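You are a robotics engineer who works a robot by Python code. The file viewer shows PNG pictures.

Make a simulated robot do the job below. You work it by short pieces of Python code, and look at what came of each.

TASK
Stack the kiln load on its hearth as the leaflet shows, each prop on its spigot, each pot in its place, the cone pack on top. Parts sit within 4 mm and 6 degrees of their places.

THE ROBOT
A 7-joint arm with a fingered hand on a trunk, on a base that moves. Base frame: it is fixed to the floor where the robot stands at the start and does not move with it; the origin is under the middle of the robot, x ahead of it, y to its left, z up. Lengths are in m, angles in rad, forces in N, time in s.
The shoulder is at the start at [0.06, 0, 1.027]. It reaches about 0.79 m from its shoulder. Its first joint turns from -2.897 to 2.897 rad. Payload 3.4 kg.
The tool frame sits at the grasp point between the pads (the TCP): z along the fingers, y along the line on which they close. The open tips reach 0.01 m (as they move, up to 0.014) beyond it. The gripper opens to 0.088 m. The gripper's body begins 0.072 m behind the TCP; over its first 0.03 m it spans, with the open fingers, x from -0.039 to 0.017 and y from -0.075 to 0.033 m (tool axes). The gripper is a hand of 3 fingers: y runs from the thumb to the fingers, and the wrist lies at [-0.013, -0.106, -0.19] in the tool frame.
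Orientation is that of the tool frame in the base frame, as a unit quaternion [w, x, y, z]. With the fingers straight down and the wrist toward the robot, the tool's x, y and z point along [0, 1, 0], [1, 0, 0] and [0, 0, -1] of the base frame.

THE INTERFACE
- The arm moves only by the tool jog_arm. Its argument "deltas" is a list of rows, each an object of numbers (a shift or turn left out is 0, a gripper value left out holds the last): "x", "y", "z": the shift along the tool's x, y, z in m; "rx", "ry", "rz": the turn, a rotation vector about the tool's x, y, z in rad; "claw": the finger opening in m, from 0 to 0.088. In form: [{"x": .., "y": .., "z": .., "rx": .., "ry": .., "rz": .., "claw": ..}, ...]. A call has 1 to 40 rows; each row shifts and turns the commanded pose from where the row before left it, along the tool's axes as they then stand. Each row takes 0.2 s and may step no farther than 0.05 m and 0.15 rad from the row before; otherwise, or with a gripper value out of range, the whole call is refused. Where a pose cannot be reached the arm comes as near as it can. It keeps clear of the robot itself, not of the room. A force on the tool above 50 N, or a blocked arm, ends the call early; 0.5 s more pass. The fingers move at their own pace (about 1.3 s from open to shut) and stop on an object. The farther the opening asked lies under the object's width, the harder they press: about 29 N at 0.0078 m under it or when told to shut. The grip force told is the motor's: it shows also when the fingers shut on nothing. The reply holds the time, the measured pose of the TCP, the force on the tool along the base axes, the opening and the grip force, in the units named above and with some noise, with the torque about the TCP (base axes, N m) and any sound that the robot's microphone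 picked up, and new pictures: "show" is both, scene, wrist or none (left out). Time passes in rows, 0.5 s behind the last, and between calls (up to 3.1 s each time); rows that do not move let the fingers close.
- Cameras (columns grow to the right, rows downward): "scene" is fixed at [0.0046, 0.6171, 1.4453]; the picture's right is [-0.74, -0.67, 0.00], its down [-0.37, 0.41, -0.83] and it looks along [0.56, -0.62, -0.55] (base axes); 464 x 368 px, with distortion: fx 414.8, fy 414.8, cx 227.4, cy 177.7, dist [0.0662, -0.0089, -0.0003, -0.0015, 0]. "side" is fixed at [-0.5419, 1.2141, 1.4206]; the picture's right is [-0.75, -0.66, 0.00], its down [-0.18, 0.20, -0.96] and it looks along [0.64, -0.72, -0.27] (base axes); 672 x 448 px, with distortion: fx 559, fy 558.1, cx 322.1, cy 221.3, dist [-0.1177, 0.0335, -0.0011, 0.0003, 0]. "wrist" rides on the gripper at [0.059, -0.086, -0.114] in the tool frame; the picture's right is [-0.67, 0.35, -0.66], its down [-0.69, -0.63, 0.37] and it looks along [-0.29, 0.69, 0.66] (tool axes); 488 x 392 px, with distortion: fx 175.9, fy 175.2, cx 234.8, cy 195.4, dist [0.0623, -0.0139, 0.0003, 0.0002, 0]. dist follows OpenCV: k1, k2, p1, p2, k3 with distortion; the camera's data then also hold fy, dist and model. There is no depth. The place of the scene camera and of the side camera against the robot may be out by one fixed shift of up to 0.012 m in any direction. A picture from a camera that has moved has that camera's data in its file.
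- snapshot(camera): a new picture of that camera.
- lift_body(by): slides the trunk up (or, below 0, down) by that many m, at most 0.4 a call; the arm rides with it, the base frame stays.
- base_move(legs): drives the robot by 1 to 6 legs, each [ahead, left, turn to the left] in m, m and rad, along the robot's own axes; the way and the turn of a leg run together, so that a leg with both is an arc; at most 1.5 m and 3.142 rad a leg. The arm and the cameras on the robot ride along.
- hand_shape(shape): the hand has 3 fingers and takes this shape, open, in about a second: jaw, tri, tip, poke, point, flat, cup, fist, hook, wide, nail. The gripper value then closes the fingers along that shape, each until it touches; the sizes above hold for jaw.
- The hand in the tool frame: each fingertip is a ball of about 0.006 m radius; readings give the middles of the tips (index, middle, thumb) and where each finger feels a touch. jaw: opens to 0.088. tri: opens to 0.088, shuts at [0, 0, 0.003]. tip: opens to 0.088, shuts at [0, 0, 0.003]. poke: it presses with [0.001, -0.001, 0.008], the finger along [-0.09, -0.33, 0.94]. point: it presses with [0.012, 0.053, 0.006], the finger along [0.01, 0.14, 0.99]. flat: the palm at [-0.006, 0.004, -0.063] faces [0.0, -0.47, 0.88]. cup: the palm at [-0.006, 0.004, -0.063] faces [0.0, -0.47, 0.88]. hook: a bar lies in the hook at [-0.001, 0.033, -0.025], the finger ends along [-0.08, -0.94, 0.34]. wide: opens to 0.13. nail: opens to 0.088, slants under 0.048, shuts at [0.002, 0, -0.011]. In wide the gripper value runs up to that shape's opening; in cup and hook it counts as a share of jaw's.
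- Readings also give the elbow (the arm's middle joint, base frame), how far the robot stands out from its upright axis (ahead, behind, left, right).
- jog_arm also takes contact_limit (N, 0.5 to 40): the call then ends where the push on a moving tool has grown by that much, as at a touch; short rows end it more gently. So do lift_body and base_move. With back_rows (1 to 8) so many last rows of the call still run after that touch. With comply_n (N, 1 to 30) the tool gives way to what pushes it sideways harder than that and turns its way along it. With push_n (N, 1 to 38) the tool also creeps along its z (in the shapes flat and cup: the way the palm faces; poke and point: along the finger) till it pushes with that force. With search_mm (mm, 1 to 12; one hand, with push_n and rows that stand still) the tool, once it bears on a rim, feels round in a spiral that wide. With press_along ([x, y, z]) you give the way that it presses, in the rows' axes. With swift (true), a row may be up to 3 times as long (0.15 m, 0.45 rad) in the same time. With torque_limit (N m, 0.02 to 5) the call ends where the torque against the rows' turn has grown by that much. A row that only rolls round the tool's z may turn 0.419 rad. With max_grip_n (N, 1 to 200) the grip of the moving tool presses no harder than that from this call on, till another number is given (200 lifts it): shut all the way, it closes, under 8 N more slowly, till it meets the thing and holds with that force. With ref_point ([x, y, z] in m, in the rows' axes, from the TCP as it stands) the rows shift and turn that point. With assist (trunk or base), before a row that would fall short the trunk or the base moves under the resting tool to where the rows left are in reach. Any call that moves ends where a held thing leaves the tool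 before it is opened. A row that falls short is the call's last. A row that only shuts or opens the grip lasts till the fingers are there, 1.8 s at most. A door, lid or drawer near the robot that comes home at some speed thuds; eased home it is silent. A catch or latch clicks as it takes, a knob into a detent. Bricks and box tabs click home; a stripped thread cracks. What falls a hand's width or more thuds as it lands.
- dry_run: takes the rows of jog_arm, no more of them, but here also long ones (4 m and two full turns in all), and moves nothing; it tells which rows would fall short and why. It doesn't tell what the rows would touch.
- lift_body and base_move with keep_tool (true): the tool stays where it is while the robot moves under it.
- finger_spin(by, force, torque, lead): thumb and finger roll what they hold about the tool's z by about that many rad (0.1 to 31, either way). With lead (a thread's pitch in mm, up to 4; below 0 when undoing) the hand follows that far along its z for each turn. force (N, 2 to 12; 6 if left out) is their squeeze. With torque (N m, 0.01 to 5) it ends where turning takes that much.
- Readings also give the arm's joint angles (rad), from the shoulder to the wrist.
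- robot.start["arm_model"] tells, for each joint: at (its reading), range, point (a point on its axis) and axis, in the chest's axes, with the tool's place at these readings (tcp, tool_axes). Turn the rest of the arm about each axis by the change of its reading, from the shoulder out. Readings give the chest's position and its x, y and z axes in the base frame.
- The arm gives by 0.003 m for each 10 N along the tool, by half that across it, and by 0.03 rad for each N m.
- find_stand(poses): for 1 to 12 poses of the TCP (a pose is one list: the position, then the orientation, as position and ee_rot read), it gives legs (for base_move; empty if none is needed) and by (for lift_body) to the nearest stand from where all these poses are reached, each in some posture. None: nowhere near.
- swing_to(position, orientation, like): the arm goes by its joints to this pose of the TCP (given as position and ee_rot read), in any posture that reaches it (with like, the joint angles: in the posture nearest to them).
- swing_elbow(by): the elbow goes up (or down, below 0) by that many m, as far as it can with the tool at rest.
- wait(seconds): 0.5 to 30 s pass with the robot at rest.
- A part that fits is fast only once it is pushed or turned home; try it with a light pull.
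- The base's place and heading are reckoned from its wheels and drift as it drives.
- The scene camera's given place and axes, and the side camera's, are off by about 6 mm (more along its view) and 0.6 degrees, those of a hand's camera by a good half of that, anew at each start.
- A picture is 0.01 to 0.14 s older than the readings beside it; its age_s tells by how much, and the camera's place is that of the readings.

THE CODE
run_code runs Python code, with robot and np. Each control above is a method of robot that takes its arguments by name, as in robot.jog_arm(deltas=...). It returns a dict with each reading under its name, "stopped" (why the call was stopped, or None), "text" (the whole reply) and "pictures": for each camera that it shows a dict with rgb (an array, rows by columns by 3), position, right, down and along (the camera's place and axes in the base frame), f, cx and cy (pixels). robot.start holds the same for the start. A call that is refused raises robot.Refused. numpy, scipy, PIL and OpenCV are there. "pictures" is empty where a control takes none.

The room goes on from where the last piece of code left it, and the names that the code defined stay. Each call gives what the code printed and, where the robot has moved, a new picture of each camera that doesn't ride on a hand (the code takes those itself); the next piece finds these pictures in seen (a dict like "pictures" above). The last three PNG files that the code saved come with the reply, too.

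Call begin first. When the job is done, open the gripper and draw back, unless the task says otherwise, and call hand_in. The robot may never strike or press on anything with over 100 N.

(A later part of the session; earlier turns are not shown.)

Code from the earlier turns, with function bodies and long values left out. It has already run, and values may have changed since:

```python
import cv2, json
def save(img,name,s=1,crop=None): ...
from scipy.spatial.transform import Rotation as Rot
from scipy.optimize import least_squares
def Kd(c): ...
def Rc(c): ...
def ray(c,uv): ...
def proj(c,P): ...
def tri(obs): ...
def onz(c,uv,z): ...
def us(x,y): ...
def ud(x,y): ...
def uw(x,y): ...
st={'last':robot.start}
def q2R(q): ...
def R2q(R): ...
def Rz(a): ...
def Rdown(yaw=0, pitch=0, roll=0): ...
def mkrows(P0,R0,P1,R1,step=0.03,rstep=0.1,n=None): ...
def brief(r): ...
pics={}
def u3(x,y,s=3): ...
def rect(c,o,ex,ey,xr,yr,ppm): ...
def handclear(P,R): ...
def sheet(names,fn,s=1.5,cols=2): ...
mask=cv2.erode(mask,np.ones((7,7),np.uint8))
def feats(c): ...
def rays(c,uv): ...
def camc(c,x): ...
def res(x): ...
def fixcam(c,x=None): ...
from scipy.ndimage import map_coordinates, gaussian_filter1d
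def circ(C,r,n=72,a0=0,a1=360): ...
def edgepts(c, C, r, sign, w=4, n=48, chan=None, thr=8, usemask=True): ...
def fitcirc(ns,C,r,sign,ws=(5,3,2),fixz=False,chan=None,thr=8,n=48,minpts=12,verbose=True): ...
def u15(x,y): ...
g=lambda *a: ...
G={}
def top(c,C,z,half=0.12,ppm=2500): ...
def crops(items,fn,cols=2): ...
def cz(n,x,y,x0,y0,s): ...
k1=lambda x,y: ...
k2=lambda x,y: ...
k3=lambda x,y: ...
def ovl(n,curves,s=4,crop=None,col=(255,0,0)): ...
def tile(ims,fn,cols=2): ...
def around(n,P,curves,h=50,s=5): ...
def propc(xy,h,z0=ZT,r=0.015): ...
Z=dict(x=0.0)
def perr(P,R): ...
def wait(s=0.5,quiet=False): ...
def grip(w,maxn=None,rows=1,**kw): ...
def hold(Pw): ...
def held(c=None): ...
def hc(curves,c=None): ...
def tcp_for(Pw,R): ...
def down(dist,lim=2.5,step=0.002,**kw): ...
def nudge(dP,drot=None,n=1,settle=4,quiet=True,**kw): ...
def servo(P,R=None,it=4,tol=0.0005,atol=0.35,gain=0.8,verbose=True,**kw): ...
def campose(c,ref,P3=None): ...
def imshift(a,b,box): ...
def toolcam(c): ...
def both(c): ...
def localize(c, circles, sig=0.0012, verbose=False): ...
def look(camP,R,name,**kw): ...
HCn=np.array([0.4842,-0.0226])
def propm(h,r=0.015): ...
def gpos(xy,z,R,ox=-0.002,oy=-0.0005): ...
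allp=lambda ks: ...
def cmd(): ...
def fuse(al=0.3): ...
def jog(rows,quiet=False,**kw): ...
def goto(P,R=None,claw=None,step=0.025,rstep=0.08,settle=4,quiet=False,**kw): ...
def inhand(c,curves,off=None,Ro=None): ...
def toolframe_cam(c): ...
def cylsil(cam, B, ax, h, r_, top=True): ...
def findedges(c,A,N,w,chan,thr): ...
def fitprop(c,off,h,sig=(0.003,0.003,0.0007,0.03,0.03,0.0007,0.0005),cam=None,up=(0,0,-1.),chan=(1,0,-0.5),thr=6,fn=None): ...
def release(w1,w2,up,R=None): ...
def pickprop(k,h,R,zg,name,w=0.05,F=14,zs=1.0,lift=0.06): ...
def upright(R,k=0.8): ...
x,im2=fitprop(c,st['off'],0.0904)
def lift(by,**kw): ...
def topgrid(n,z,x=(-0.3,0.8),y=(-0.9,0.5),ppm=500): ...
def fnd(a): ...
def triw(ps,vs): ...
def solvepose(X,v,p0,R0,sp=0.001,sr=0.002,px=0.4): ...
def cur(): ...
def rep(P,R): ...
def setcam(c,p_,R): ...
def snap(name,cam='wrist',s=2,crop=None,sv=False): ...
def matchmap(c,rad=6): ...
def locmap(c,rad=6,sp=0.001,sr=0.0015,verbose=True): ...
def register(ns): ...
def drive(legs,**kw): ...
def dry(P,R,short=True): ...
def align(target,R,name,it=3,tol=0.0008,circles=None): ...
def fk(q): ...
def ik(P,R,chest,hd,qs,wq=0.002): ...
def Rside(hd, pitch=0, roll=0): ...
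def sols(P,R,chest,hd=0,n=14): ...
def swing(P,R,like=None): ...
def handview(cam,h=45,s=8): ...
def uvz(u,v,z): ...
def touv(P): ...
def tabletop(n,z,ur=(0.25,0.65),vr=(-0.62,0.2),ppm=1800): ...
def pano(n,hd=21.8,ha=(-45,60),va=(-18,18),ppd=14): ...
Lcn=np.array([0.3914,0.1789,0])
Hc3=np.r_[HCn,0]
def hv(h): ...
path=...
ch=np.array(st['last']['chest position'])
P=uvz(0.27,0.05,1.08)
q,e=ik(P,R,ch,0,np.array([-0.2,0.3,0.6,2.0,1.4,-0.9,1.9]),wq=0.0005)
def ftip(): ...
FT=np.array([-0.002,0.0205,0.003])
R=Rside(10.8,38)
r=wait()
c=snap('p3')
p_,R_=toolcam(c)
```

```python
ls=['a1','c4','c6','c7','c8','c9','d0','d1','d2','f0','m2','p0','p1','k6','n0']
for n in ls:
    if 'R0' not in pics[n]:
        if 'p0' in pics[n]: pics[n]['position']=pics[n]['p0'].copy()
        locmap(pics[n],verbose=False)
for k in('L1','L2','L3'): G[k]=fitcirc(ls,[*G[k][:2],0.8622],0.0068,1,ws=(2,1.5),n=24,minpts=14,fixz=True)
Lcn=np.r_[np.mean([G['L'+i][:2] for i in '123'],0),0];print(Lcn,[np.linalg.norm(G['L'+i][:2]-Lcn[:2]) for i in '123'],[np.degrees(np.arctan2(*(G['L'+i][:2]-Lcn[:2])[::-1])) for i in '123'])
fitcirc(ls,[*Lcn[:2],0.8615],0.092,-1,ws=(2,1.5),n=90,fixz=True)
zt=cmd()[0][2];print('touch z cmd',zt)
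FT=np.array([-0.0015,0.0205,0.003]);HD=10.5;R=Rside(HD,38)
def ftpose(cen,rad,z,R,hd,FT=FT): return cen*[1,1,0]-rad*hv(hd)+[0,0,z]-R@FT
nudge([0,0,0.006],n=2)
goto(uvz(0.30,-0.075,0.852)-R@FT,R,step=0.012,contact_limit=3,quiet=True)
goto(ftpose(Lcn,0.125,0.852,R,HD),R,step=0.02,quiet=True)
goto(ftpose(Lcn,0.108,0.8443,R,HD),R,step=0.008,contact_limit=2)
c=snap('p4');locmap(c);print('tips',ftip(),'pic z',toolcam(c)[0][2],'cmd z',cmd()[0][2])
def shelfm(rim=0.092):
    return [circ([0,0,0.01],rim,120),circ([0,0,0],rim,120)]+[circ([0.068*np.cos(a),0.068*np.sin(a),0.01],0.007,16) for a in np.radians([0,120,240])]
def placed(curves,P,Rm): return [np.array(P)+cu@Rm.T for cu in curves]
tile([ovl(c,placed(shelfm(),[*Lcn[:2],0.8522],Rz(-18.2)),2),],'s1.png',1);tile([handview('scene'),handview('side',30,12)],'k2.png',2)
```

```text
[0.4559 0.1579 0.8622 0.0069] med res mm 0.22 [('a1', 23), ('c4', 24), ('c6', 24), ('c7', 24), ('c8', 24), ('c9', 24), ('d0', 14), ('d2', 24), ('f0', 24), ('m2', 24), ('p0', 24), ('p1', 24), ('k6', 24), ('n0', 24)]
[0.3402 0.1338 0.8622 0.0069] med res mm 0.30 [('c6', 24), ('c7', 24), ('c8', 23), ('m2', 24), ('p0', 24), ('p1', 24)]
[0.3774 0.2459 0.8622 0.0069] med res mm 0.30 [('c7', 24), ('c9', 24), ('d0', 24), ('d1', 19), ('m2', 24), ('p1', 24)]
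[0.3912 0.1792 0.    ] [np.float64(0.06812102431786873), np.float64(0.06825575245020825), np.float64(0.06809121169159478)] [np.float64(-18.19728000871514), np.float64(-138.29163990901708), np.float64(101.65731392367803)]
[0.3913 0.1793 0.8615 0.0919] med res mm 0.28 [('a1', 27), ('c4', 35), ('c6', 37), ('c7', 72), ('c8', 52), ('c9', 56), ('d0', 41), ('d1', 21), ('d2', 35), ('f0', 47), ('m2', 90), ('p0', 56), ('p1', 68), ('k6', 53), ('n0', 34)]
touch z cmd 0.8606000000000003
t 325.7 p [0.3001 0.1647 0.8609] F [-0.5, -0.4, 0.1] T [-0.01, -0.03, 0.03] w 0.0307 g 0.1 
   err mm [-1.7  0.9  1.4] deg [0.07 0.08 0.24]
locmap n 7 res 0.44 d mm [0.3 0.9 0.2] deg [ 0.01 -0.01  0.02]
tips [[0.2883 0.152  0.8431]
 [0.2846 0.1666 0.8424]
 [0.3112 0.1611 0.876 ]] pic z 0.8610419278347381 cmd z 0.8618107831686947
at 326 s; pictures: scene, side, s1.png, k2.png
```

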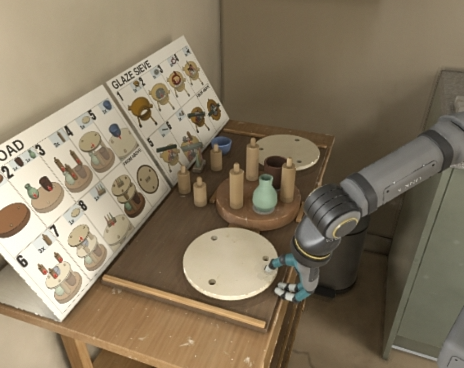

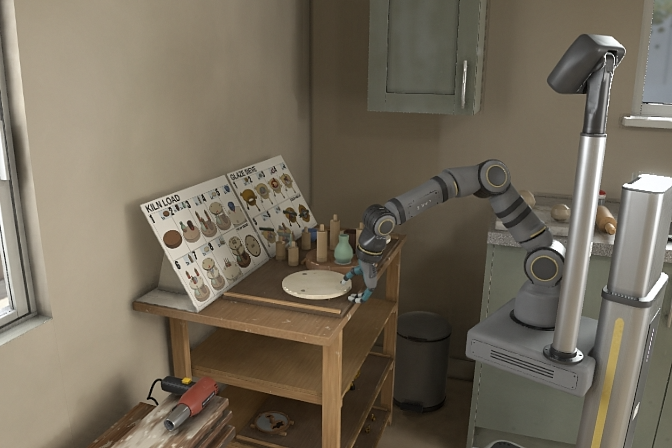

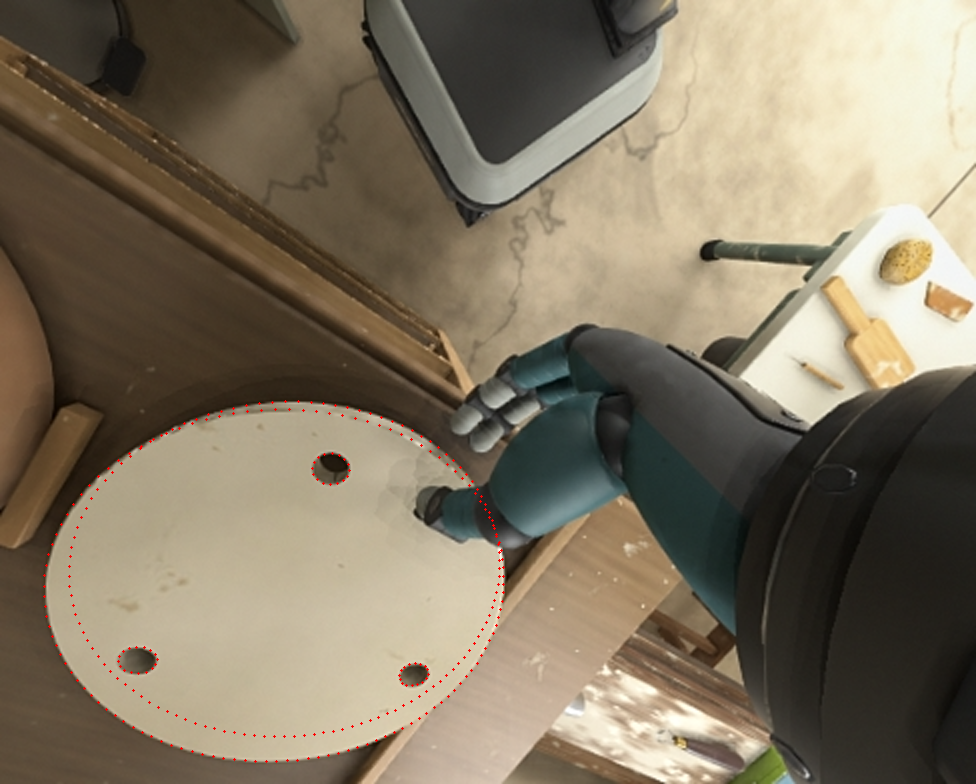

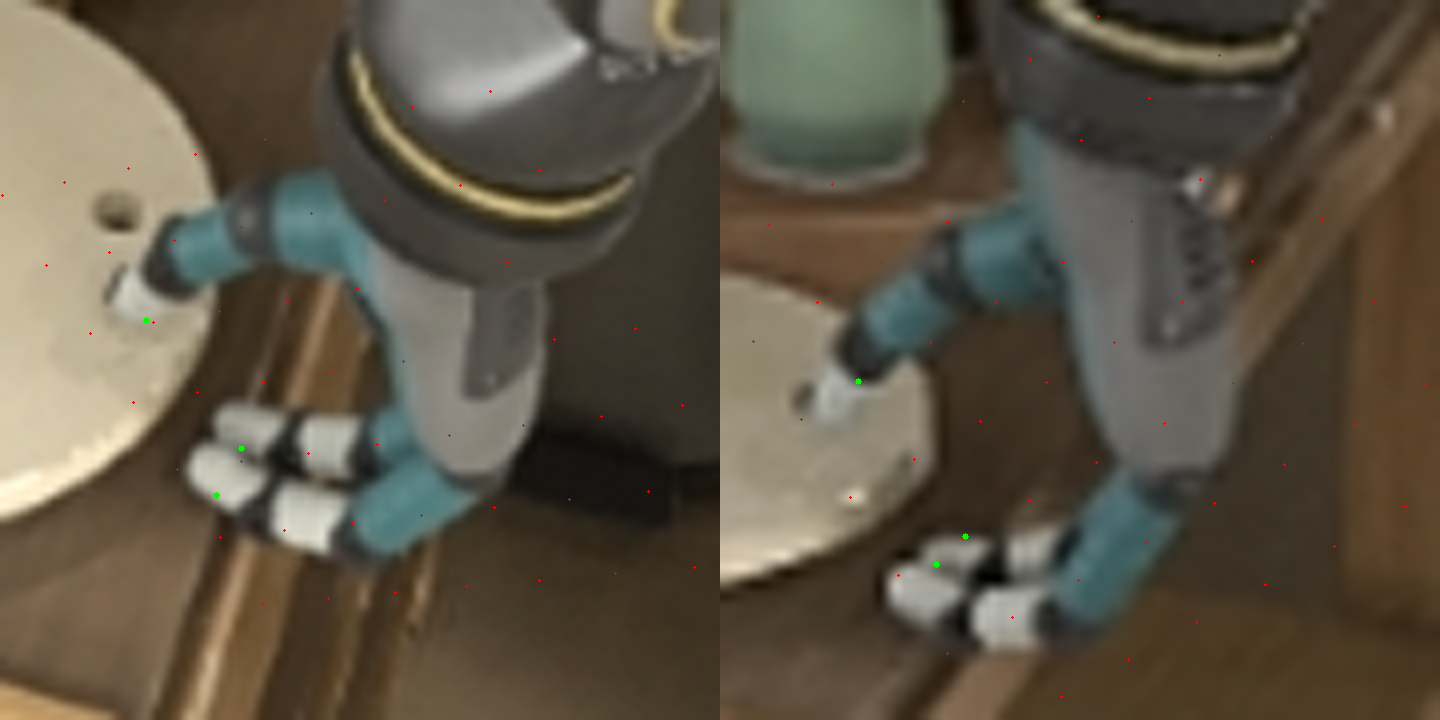

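```python
def shelfsil(cam,P,Rm):
    # P: centre of the underside. returns image points, outward normals, sign (+1 brighter outside), group
    out=[];cl=Rm.T@(cam['position']-P)
    def add(C,r_,n,sg,grp,keep=None):
        a=np.linspace(0,2*np.pi,n,endpoint=False);d_=np.c_[np.cos(a),np.sin(a),0*a];t=np.c_[-np.sin(a),np.cos(a),0*a]
        X=np.array(C)+r_*d_;A=proj(cam,P+X@Rm.T);B=proj(cam,P+(X+0.0005*t)@Rm.T);O=proj(cam,P+(X+0.0005*d_)@Rm.T)
        T=B-A;N=np.c_[T[:,1],-T[:,0]];N/=np.linalg.norm(N,axis=1)[:,None];N*=np.sign(((O-A)*N).sum(1))[:,None]
        facing=((cl-X)*d_).sum(1)
        out.append((A,N,np.full(n,sg),np.full(n,grp),np.ones(n,bool) if keep is None else keep(facing)))
    add([0,0,0.0095],0.092,120,-1,0,lambda f:f<-0.01);add([0,0,0.0005],0.092,120,-1,1,lambda f:f>0.01)
    for k,a in enumerate(np.radians([0,120,240])): add([0.0681*np.cos(a),0.0681*np.sin(a),0.01],0.0069,24,1,2+k)
    return [np.concatenate([o_[i] for o_ in out]) for i in range(5)]
def fitshelf(c,P0,R0,cam=None,ws=(6,3,2,1.5),sig=(0.005,0.005,0.005,0.1,0.1,0.1),thr=6,s=2,mk=None):
    cam=toolframe_cam(c) if cam is None else cam;x=np.zeros(6);g_=c['rgb'].astype(float).mean(2);mk=mask if mk is None else mk
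    mdl=lambda y:(P0+y[:3],R0@Rot.from_rotvec(y[3:]).as_matrix())
    for w in ws:
        A,N,S,Gp,ok=shelfsil(cam,*mdl(x));Q=A.copy()
        for j in np.where(ok)[0]:
            ww=w if Gp[j]<2 else min(w,4);ts=np.arange(-ww-1,ww+1.01,0.25);q=A[j]+ts[:,None]*N[j]
            if q[:,0].min()<1 or q[:,1].min()<1 or q[:,0].max()>486 or q[:,1].max()>390 or mk[int(A[j,1]),int(A[j,0])]==0: ok[j]=False;continue
            dv=S[j]*gaussian_filter1d(map_coordinates(g_,[q[:,1],q[:,0]],order=1),2,order=1)*4;i=dv[4:-4].argmax()+4
            if dv[i]<thr or dv[i]<dv[i-1] or dv[i]<dv[i+1]: ok[j]=False;continue
            Q[j]=A[j]+N[j]*(ts[i]+.25*(dv[i-1]-dv[i+1])/(2*(dv[i-1]-2*dv[i]+dv[i+1])))
        sc=0.3 if w<=2 else w/3
        def f(y):
            A,N,*_=shelfsil(cam,*mdl(y));rr=((Q-A)*N).sum(1)[ok]/sc
            return np.r_[np.sign(rr)*np.sqrt(np.log1p(rr**2))*0.7,y/np.array(sig)]
        o=least_squares(f,x,x_scale=np.array(sig));x=o.x
    P,Rm=mdl(x);A,N,*_=shelfsil(cam,P,Rm);res=np.median(np.abs(((Q-A)*N).sum(1)[ok]))
    im=ovl(c,[],s)
    for a in A[_[2]]:
        if np.abs(a).max()<2000: cv2.circle(im,tuple(int(v) for v in (a+.5)*s),1,(255,0,0),-1)
    for a in Q[ok]: cv2.circle(im,tuple(int(v) for v in (a+.5)*s),1,(0,200,0),-1)
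    return P,Rm,im,'n %s res %.2f'%([int((Gp[ok]==k).sum()) for k in range(5)],res)
def shelfnow(name,Pw=None,Rw_=None,**kw):
    c=snap(name);p_,R_=toolcam(c)
    P0,R0=(st['sP'],st['sR']) if Pw is None else (R_.T@(np.array(Pw)-p_),R_.T@Rw_)
    P,Rm,im,txt=fitshelf(c,P0,R0,**kw);st['sP'],st['sR']=P,Rm
    Pw,Rw_=p_+R_@P,R_@Rm;n_=Rw_[:,2];hd=np.degrees(np.arctan2(R_[1,2],R_[0,2]));st['sPw'],st['sRw']=Pw,Rw_
    print(name,'shelf',Pw,'yaw %.2f'%np.degrees(np.arctan2(Rw_[1,0],Rw_[0,0])),'far-down %.2f left-down %.2f'%(np.degrees(n_@hv(hd)),np.degrees(n_@hv(hd+90))),'| in tool mm',np.round(P*1000,1),'phi %.2f'%np.degrees(np.arctan2(Rm[2,2],-Rm[1,2])),txt)
    return im
im0=shelfnow('p5',[*Lcn[:2],0.8522],Rz(-18.3))
goto(ftpose(Lcn,0.106,0.8452,R,HD),R,step=0.008,contact_limit=2)
goto(ftpose(Lcn,0.088,0.8450,R,HD),R,step=0.003,contact_limit=2);print(ftip()[:2],st['last'].get('touch'))
im1=shelfnow('p6',st['sPw'],st['sRw'])
goto(ftpose(Lcn,0.066,0.8450,R,HD),R,step=0.003,contact_limit=2);print(ftip()[:2],st['last'].get('touch'))
im2=shelfnow('p7',st['sPw'],st['sRw'])
tile([im0,im2],'s1.png',2);tile([handview('scene'),handview('side',30,12)],'k2.png',2)
```

```text
p5 shelf [0.3909 0.1783 0.8521] yaw -18.18 far-down -0.21 left-down -0.17 | in tool mm [ -0.6 -51.8  81. ] phi -38.04 n [79, 24, 24, 24, 24] res 0.13
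t 326.9 p [0.2995 0.1661 0.8627] F [-0.7, -0.4, -0.5] T [-0.02, 0.0, 0.02] w 0.0307 g 0.1 
   err mm [ 0.9 -0.2  0.5] deg [0.07 0.08 0.24]
t 329.3 p [0.318  0.17   0.8624] F [0.1, -0.1, 0.4] T [0.0, 0.01, 0.0] w 0.0307 g 0.1 
   err mm [ 0.1 -0.7  0.6] deg [ 0.17  0.2  -0.16]
[[0.3063 0.1572 0.8446]
 [0.3025 0.1717 0.8438]] None
p6 shelf [0.3906 0.1779 0.8518] yaw -18.18 far-down -0.17 left-down -0.18 | in tool mm [  0.7 -38.7  66.7] phi -38.10 n [78, 19, 24, 24, 24] res 0.15
t 331.1 p [0.3301 0.172  0.8623] F [0.4, 0.4, -1.4] T [0.01, -0.02, 0.02] w 0.0312 g 0.0 STOP:stopped in row 6: the force on the tool changed by as much as was asked; the commanded pose now lies on the row's line, as far along as the tool got
Traceback (most recent call last):
  File "code54", line 47, in <module>
    goto(ftpose(Lcn,0.066,0.8450,R,HD),R,step=0.003,contact_limit=2);print(ftip()[:2],st['last'].get('touch'))
    ~~~~^^^^^^^^^^^^^^^^^^^^^^^^^^^^^^^^^^^^^^^^^^^^^^^^^^^^^^^^^^^^
  File "code30", line 26, in goto
    if r['stopped']: raise RuntimeError('stopped')
                     ^^^^^^^^^^^^^^^^^^^^^^^^^^^^^
RuntimeError: stopped
at 331 s; pictures: scene, side
```

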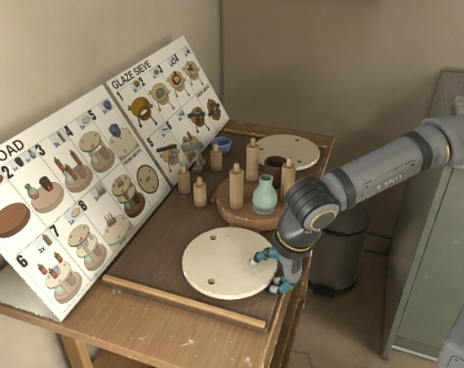

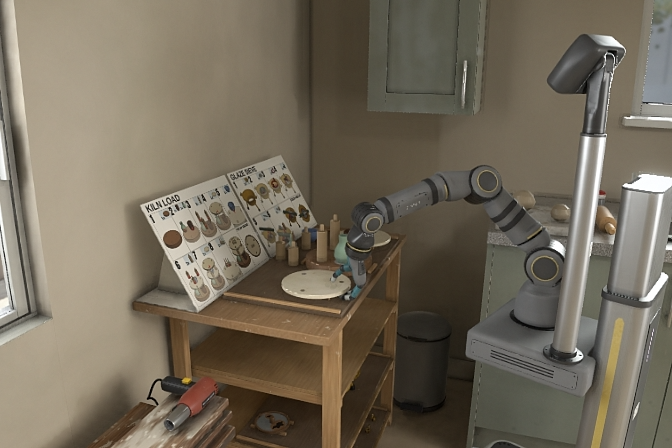

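```python
r=wait();print(r['mean force'],r['fingertips'],r.get('touch'))
p_,R_=cur()
if r.get('touch'):
    for t in r['touch']:
        if t: w=p_+R_@np.array(t);print('touch world',w,'radial',np.linalg.norm((w-Lcn)[:2]))
print(ftip())
im2=shelfnow('p7',st['sPw'],st['sRw'])
tile([im2],'s1.png',1);tile([handview('scene'),handview('side',30,12)],'k2.png',2)
```

```text
t 331.6 p [0.3296 0.1722 0.8621] F [-1.0, -0.4, -1.6] T [0.05, -0.03, -0.04] w 0.0294 g 0.1 
[-0.82, 0.03, -1.78] [[0.0056, 0.0204, 0.0044], [-0.0097, 0.0213, 0.0028], [0.0005, -0.0207, 0.002]] [[0.0074, 0.0227, -0.0122], None, None]
touch world [0.3048 0.1547 0.8517] radial 0.0898016510151903
[[0.3187 0.1592 0.8433]
 [0.3141 0.1739 0.8435]
 [0.3407 0.1686 0.8772]]
p7 shelf [0.3937 0.1796 0.8523] yaw -17.86 far-down -0.11 left-down -0.28 | in tool mm [  1.1 -33.1  59.6] phi -38.04 n [78, 16, 24, 24, 24] res 0.12
at 332 s; pictures: scene, side, s1.png, k2.png
```

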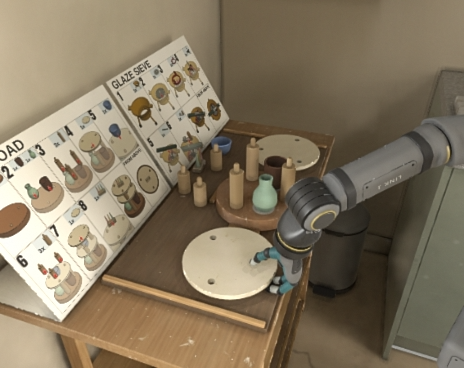

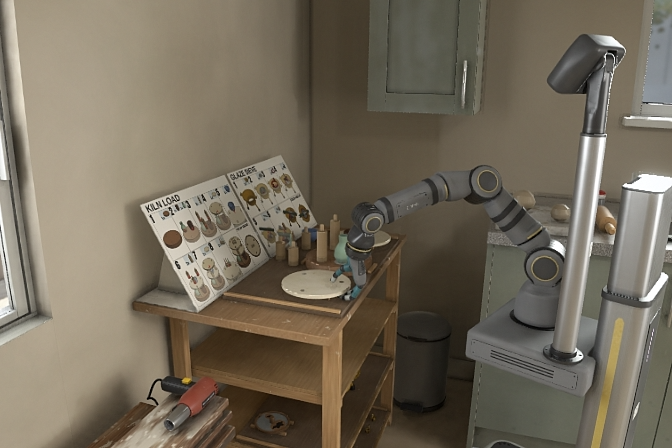

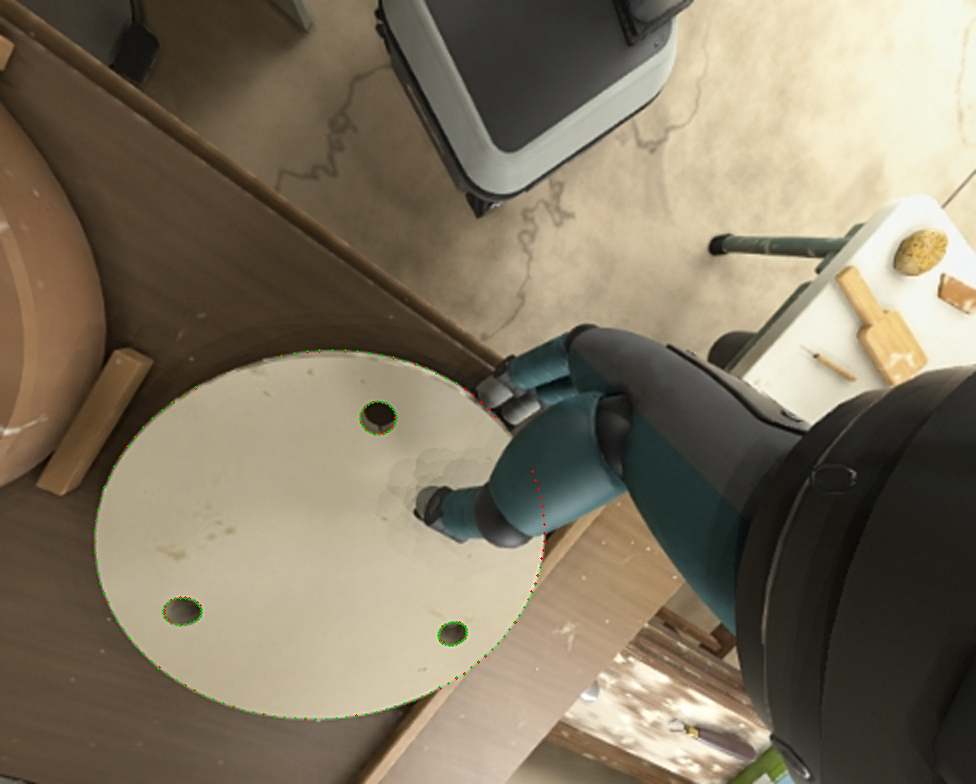

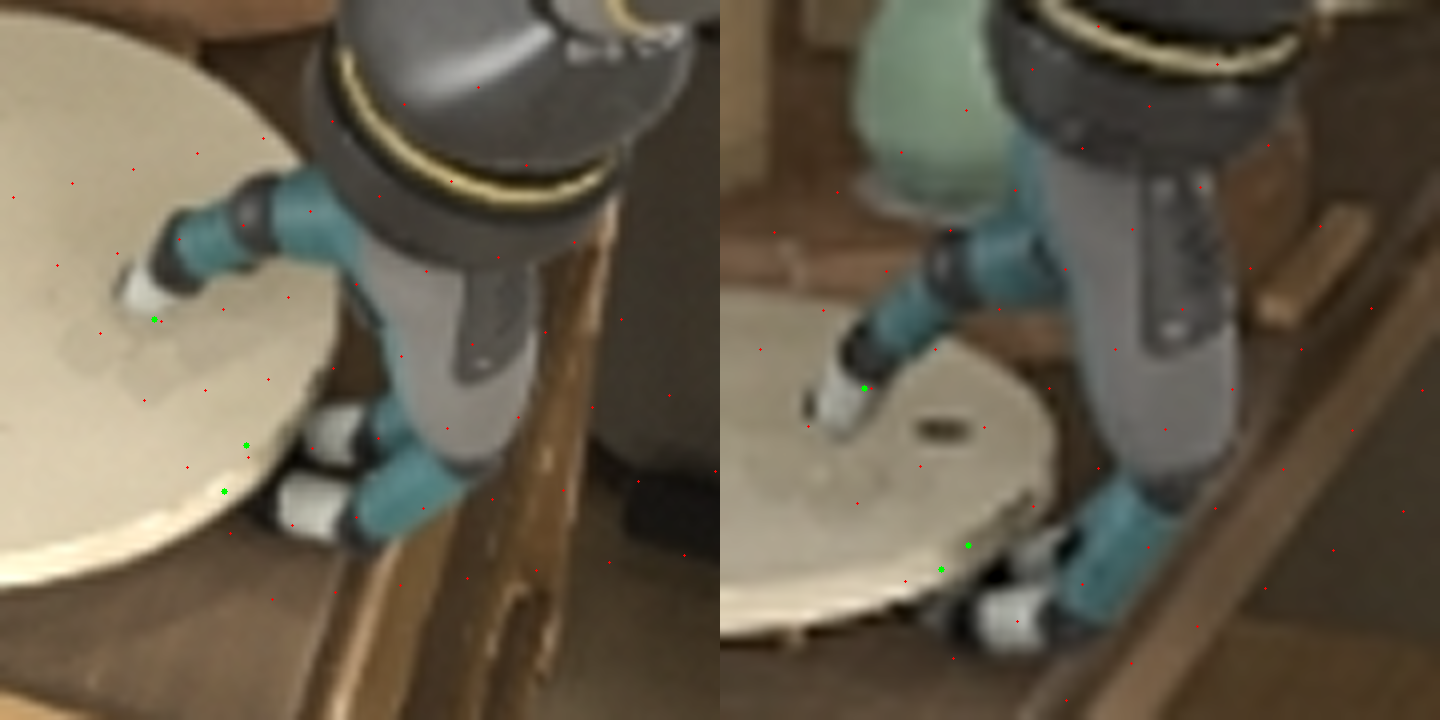

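```python
IDX=np.array([[0.0053,0.0201,0.003],[0.0065,0.0272,-0.0085],[0.008,0.033,-0.028]]);MID=np.array([[-0.0095,0.0207,0.003],[-0.0094,0.0323,-0.0051],[-0.009,0.0435,-0.029]]);FR=[0.006,0.0065,0.007]
def fpts():
    out=[]
    for F in(IDX,MID):
        for i in range(2):
            for t in np.linspace(0,1,12): out.append(np.r_[F[i]*(1-t)+F[i+1]*t,FR[i]*(1-t)+FR[i+1]*t])
    return np.array(out)
FP=fpts()
def env(R,depth,hd=HD):
    W=(FP[:,:3]-FT)@R.T;back=-W@hv(hd);d_=np.clip(back-depth,0,None)
    top=np.where(d_<FP[:,3],W[:,2]+np.sqrt(np.clip(FP[:,3]**2-d_**2,0,None)),-1).max()
    return top,(W[:,2]-FP[:,3]).min()
print('now',np.array(env(Rside(HD,38),0.0136))*1000)
for pt in(24,27,30,33,36):
    print(pt,[(rl,np.round((np.array(env(Rside(HD,pt,rl),0.027))@[1,-1])*1000,1).item()) for rl in(0,5,10,15,20,25)])
```

```text
now [  9.0053 -10.8117]
24 [(0, 22.3), (5, 20.9), (10, 20.6), (15, 20.2), (20, 19.7), (25, 19.4)]
27 [(0, 22.1), (5, 20.7), (10, 19.3), (15, 18.8), (20, 18.6), (25, 18.6)]
30 [(0, 22.9), (5, 21.5), (10, 20.2), (15, 18.9), (20, 17.9), (25, 17.7)]
33 [(0, 23.9), (5, 22.5), (10, 21.1), (15, 19.8), (20, 18.5), (25, 17.3)]
36 [(0, 24.8), (5, 23.4), (10, 22.1), (15, 20.7), (20, 19.5), (25, 18.6)]
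at 332 s; pictures: none, as the robot has not moved
```

```python
Lcn=st['sPw']*[1,1,0]
st['C']=cur()
goto(ftpose(Lcn,0.088,0.8450,R,HD),R,step=0.004)
R=Rside(HD,30,20);top_,bot_=env(R,0.027);print(top_,bot_);zf=0.8319-bot_
goto(ftpose(Lcn,0.088,zf+0.0015,R,HD),R,rstep=0.04,contact_limit=2.5)
r=down(0.005,lim=1.5,step=0.0007);r=wait();print(r['mean force'],r.get('touch'),'FT z',(cur()[0]+cur()[1]@FT)[2],'model',zf)
im=shelfnow('p8',st['sPw'],st['sRw'])
```

```text
t 333.1 p [0.3203 0.1697 0.8649] F [0.3, 0.9, -0.8] T [0.0, 0.04, 0.01] w 0.031 g 0.2 
   err mm [ 0.2  0.  -1.9] deg [-0.24 -0.13  0.17]
0.008206825525538317 -0.009712847391387024
t 336.1 p [0.3179 0.1624 0.8608] F [-0.6, -0.4, -0.7] T [0.05, -0.01, -0.01] w 0.0301 g 0.0 
   err mm [ 0.5 -0.2  0.1] deg [-0.14  0.21 -0.11]
t 337.8 p [0.3182 0.1624 0.8592] F [0.9, -0.9, 0.9] T [-0.03, 0.0, 0.01] w 0.03 g 0.0 STOP:stopped in row 6: the force on the tool changed by as much as was asked; the commanded pose now lies on the row's line, as far along as the tool got
t 338.3 p [0.3183 0.1624 0.8593] F [-0.1, -0.4, 0.8] T [0.02, 0.0, 0.02] w 0.03 g 0.1 
[0.03, 0.06, 0.63] [None, [-0.0075, 0.0384, -0.0019], None] FT z 0.8415523499985503 model 0.841612847391387
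p8 shelf [0.394  0.178  0.8528] yaw -17.77 far-down -0.22 left-down -0.17 | in tool mm [-17.8 -29.5  73.3] phi -31.62 n [55, 27, 24, 14, 24] res 0.11
at 338 s; pictures: scene, side
```

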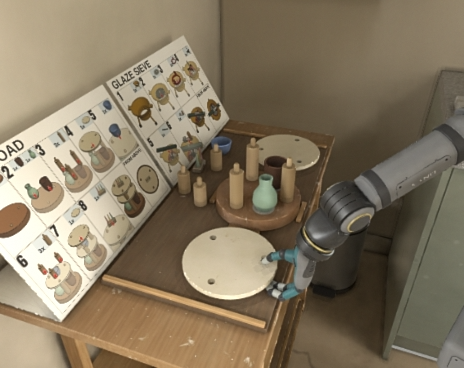

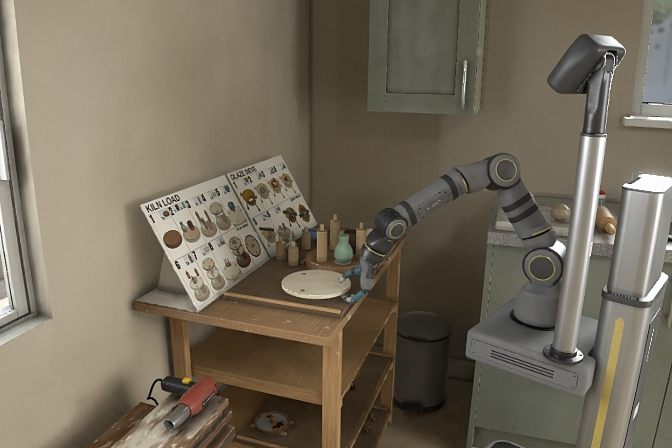

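```python
def ftrad(FT=FT):
    # fingertip middle in the shelf's own frame
    q=st['sR'].T@(FT-st['sP']);return 'radial %.1f z %.1f angle %.1f'%(np.hypot(*q[:2])*1000,q[2]*1000,np.degrees(np.arctan2(q[1],q[0])))
print(ftrad())
r=nudge(hv(HD)*0.011+[0,0,0.0006],n=5,contact_limit=2.5,settle=2,quiet=False);print(r.get('touch'))
im=shelfnow('p9',st['sPw'],st['sRw']);print(ftrad())
r=nudge(hv(HD)*0.011,n=5,contact_limit=2.5,settle=2,quiet=False);print(r.get('touch'))
im=shelfnow('p10',st['sPw'],st['sRw']);print(ftrad())
tile([handview('scene'),handview('side',30,12)],'k2.png',2)
```

```text
radial 87.2 z -10.2 angle -152.7
t 339.8 p [0.3273 0.1638 0.8605] F [-0.2, -0.1, 0.0] T [-0.01, -0.01, 0.0] w 0.0304 g 0.1 
None
p9 shelf [0.3937 0.1794 0.8536] yaw -17.87 far-down -0.20 left-down -0.24 | in tool mm [-15.5 -24.4  65.2] phi -31.66 n [55, 25, 24, 8, 24] res 0.11
radial 77.4 z -9.5 angle -153.0
t 341.4 p [0.338  0.1656 0.8596] F [-0.5, -0.1, 0.7] T [0.02, 0.03, 0.01] w 0.0299 g 0.1 
[None, [-0.0077, 0.0375, -0.0021], None]
p10 shelf [0.3948 0.1784 0.8533] yaw -18.03 far-down -0.26 left-down -0.23 | in tool mm [-14.2 -19.8  55.8] phi -31.73 n [53, 24, 24, 0, 24] res 0.12
radial 66.8 z -10.0 angle -152.9
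at 341 s; pictures: scene, side, k2.png
```

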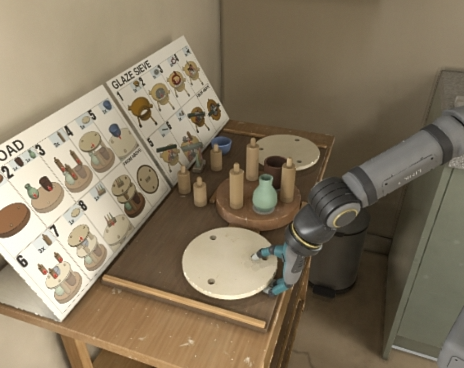

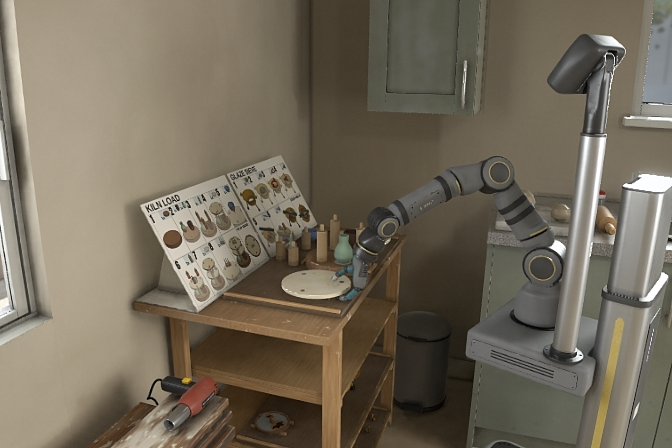

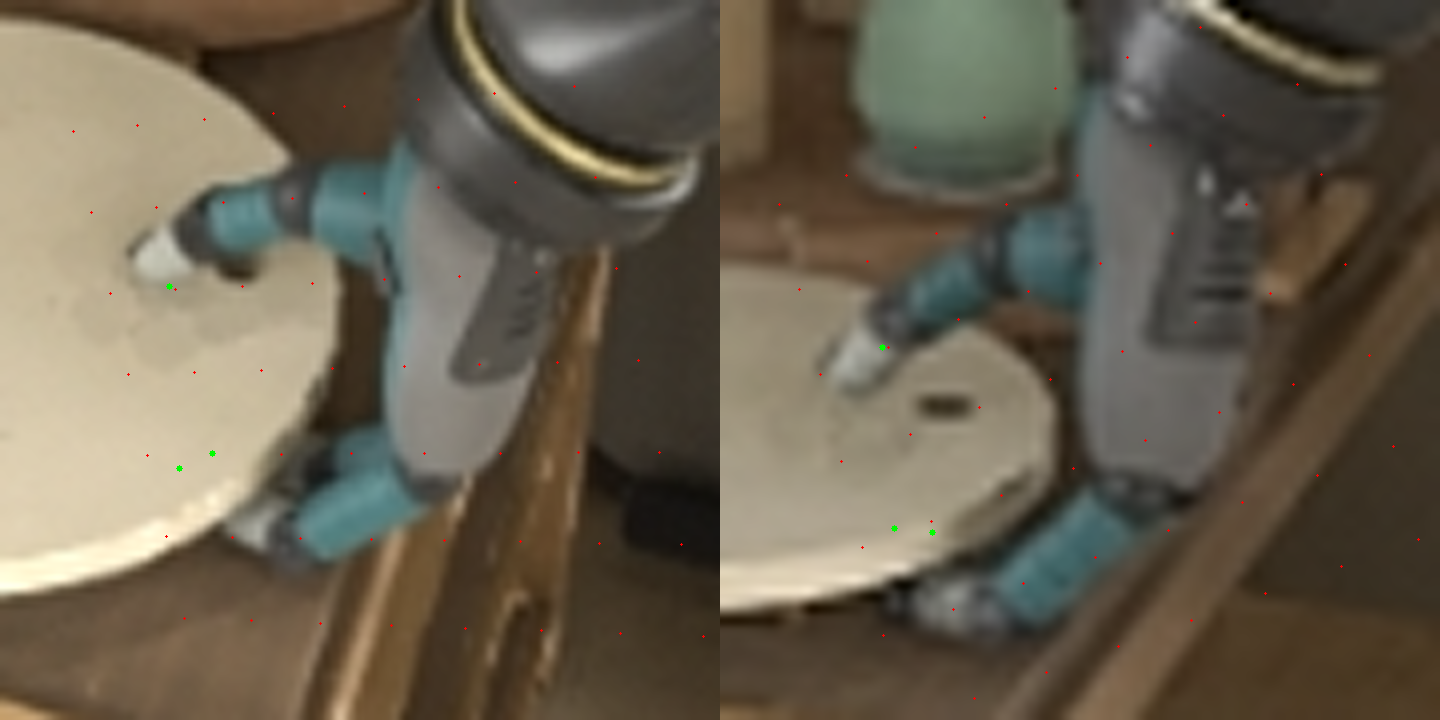

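```python
p_,R_=cmd();F0=p_+R_@FT
for i,(pt,rl) in enumerate([(24,12),(17,5),(10,0),(3,0)]):
    R=Rside(HD,pt,rl);zf=0.832-env(R,0.026)[1]+0.0025
    goto(np.r_[F0[:2],zf]-R@FT,R,rstep=0.03,step=0.002,quiet=True)
    r=st['last'];print(pt,rl,'zf %.4f'%zf,r['mean force'],r['wrist_torque'],r.get('touch'))
    im=shelfnow('q%d'%i,st['sPw'],st['sRw'],ws=(8,5,3,2,1.5));print(ftrad())
tile([im],'s1.png',1);tile([handview('scene'),handview('side',30,12)],'k2.png',2)
```

```text
24 12 zf 0.8476 [0.43, 0.12, -2.17] [0.01, -0.05, -0.07] [None, [-0.0092, 0.0183, 0.002], None]
q0 shelf [0.3938 0.1793 0.8537] yaw -17.93 far-down -0.07 left-down -0.18 | in tool mm [ -6.8 -10.   61.3] phi -24.35 n [58, 20, 24, 0, 24] res 0.11
radial 65.8 z -4.7 angle -152.8
17 5 zf 0.8534 [0.71, -0.33, -2.62] [-0.03, -0.02, 0.01] [None, [-0.0096, 0.0169, 0.0015], None]
q1 shelf [0.3937 0.1795 0.8547] yaw -18.19 far-down 2.40 left-down 0.38 | in tool mm [-2.  -0.7 64.9] phi -14.91 n [48, 20, 24, 0, 24] res 0.10
radial 65.3 z -4.6 angle -152.7
10 0 zf 0.8586 [0.38, 0.02, -2.48] [-0.03, -0.04, -0.02] [[0.0053, 0.0158, 0.0026], [-0.0093, 0.0156, 0.0036], None]
q2 shelf [0.3943 0.1794 0.8587] yaw -18.37 far-down 4.55 left-down 0.69 | in tool mm [-0.3 10.  68. ] phi -5.43 n [43, 19, 24, 0, 24] res 0.07
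radial 65.7 z -4.3 angle -152.5
3 0 zf 0.8628 [-0.31, 0.0, -2.43] [-0.01, -0.03, 0.02] [[0.0057, 0.0154, 0.0037], [-0.01, 0.0162, 0.0028], None]
q3 shelf [0.3951 0.179  0.8605] yaw -18.26 far-down 6.38 left-down 1.18 | in tool mm [-0.9 20.  68.4] phi 3.21 n [43, 21, 24, 0, 24] res 0.08
radial 65.3 z -4.1 angle -152.2
at 351 s; pictures: scene, side, s1.png, k2.png
```

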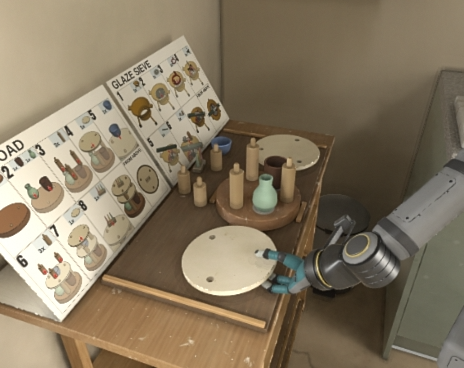

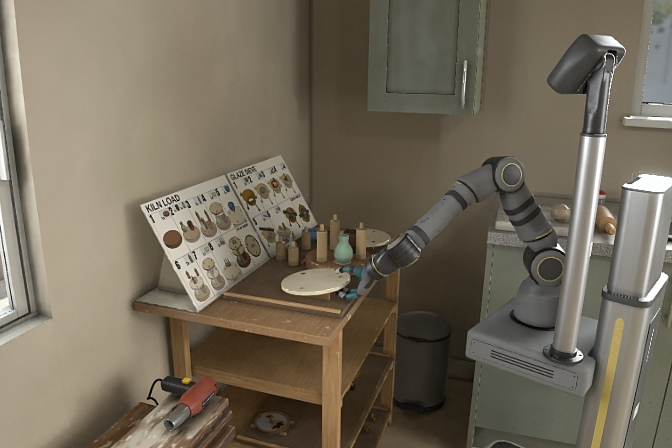

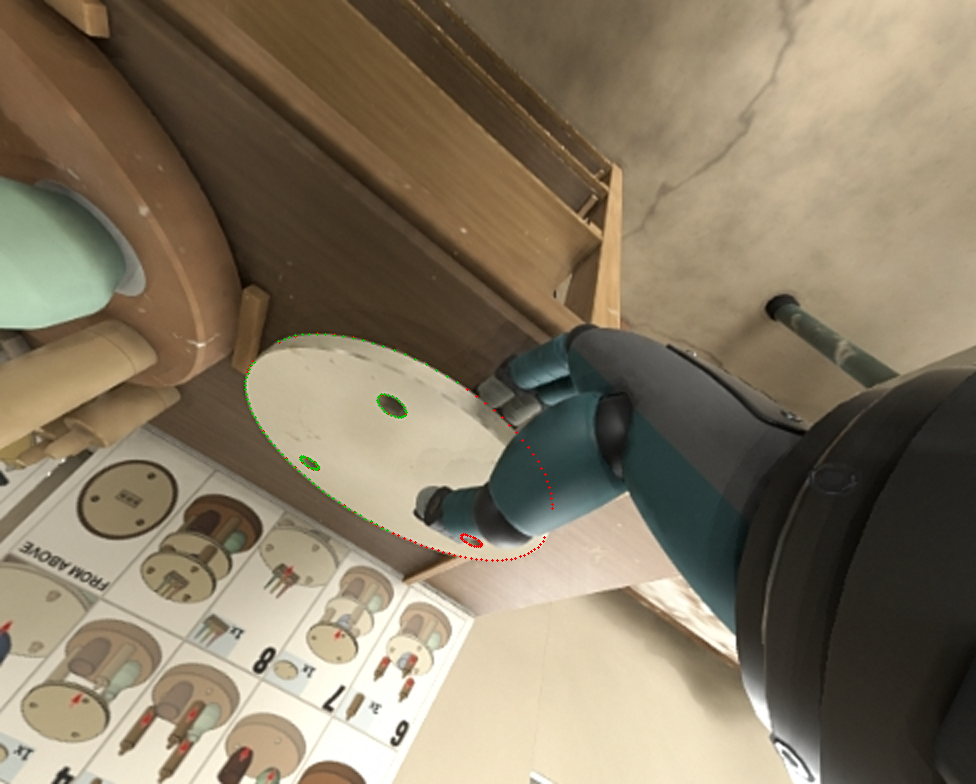

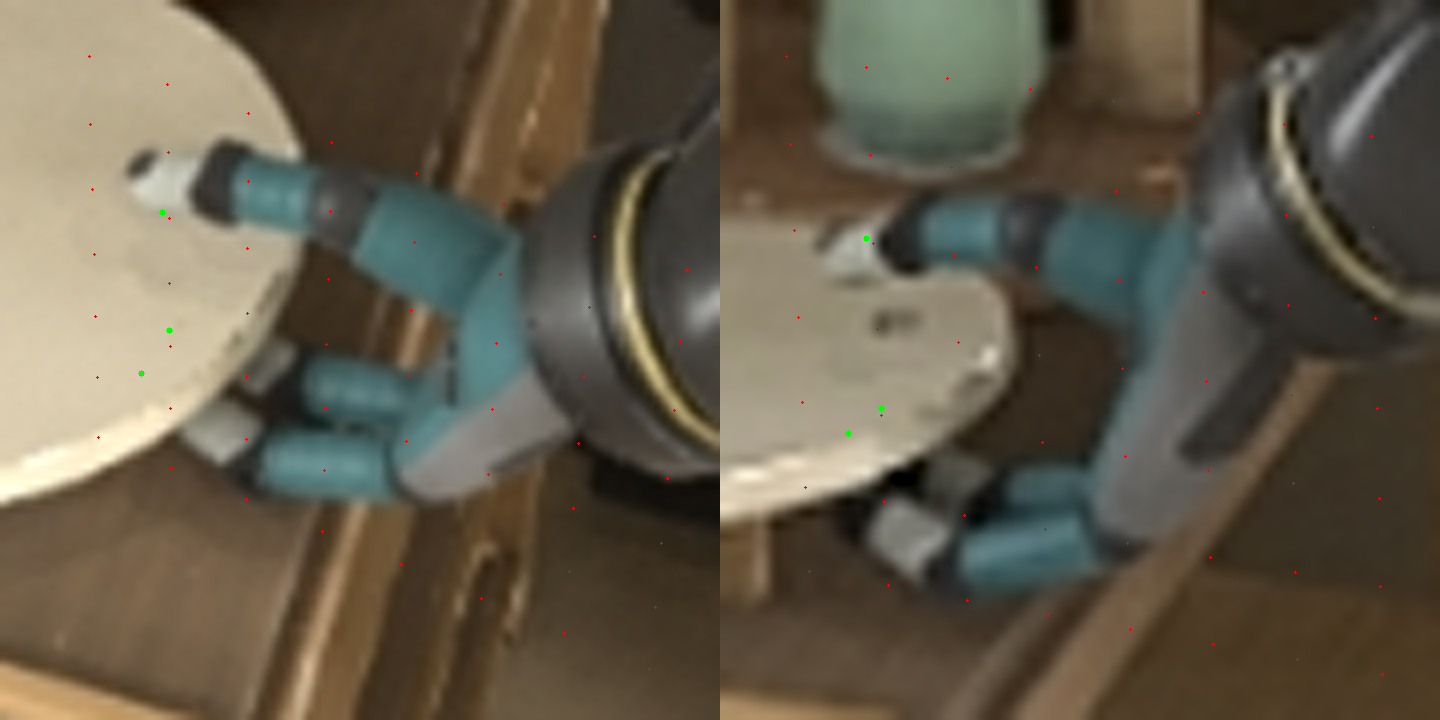

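```python
R=Rside(HD,-2,0)
goto(np.r_[F0[:2],0.8655]-R@FT,R,rstep=0.03,step=0.002,quiet=True)
for w in(0.024,0.018,0.014):
    r=jog([dict(claw=w),dict(Z)],max_grip_n=200,quiet=True)
    im=shelfnow('q4',st['sPw'],st['sRw'],ws=(8,5,3,2,1.5));print(r['gripper_width'],r['grasp_force'],r.get('touch'))
r=grip(0.0,rows=3);print(r['fingertips'],r.get('touch'),r['mean force'])
im=shelfnow('q5',ws=(8,5,3,2,1.5));print(ftrad(np.mean(r['fingertips'][:2],0)))
tile([im],'s1.png',1);tile([handview('scene'),handview('side',30,12)],'k2.png',2)
```

```text
q4 shelf [0.3983 0.1804 0.8621] yaw -18.35 far-down 7.81 left-down 1.44 | in tool mm [-1.  28.7 73.4] phi 9.85 n [44, 22, 24, 0, 24] res 0.10
0.0258 0.1 [[0.0043, 0.017, 0.0052], [-0.0094, 0.0174, 0.0038], None]
q4 shelf [0.3999 0.1811 0.8641] yaw -18.75 far-down 9.93 left-down 1.86 | in tool mm [-1.4 26.9 75.2] phi 12.02 n [44, 24, 24, 0, 24] res 0.11
0.018 0.0 [[0.0047, 0.0102, 0.004], [-0.0089, 0.0104, 0.0036], None]
t 357.6 p [0.3269 0.17   0.8866] F [-0.4, 0.2, -2.5] T [-0.04, 0.02, 0.03] w 0.0147 g 0.0 STOP:stopped in row 2: the held thing left the tool; the commanded pose is now the measured one
q4 shelf [0.4005 0.1813 0.8651] yaw -18.81 far-down 11.04 left-down 2.15 | in tool mm [-2.  26.  76.1] phi 13.15 n [43, 24, 24, 0, 24] res 0.10
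0.0147 0.0 [[0.0057, 0.009, 0.0044], [-0.0098, 0.0088, 0.0045], None]
t 359.7 p [0.3279 0.1707 0.8852] F [1.0, 1.1, 1.0] T [-0.02, 0.11, 0.0] w 0.0078 g 28.9 
[[0.0044, 0.0124, 0.0034], [-0.0092, 0.0138, 0.0031], [0.0003, -0.0053, 0.0014]] [[0.0035, 0.0089, 0.0045], [-0.0092, 0.0095, 0.0051], [0.0, -0.0012, 0.0008]] [-0.01, -0.07, -0.54]
q5 shelf [0.4013 0.1823 0.8654] yaw -19.00 far-down 10.54 left-down 1.99 | in tool mm [-2.4 25.7 75.9] phi 12.48 n [43, 24, 24, 0, 24] res 0.09
radial 73.7 z -3.4 angle -151.0
at 360 s; pictures: scene, side, s1.png, k2.png
```

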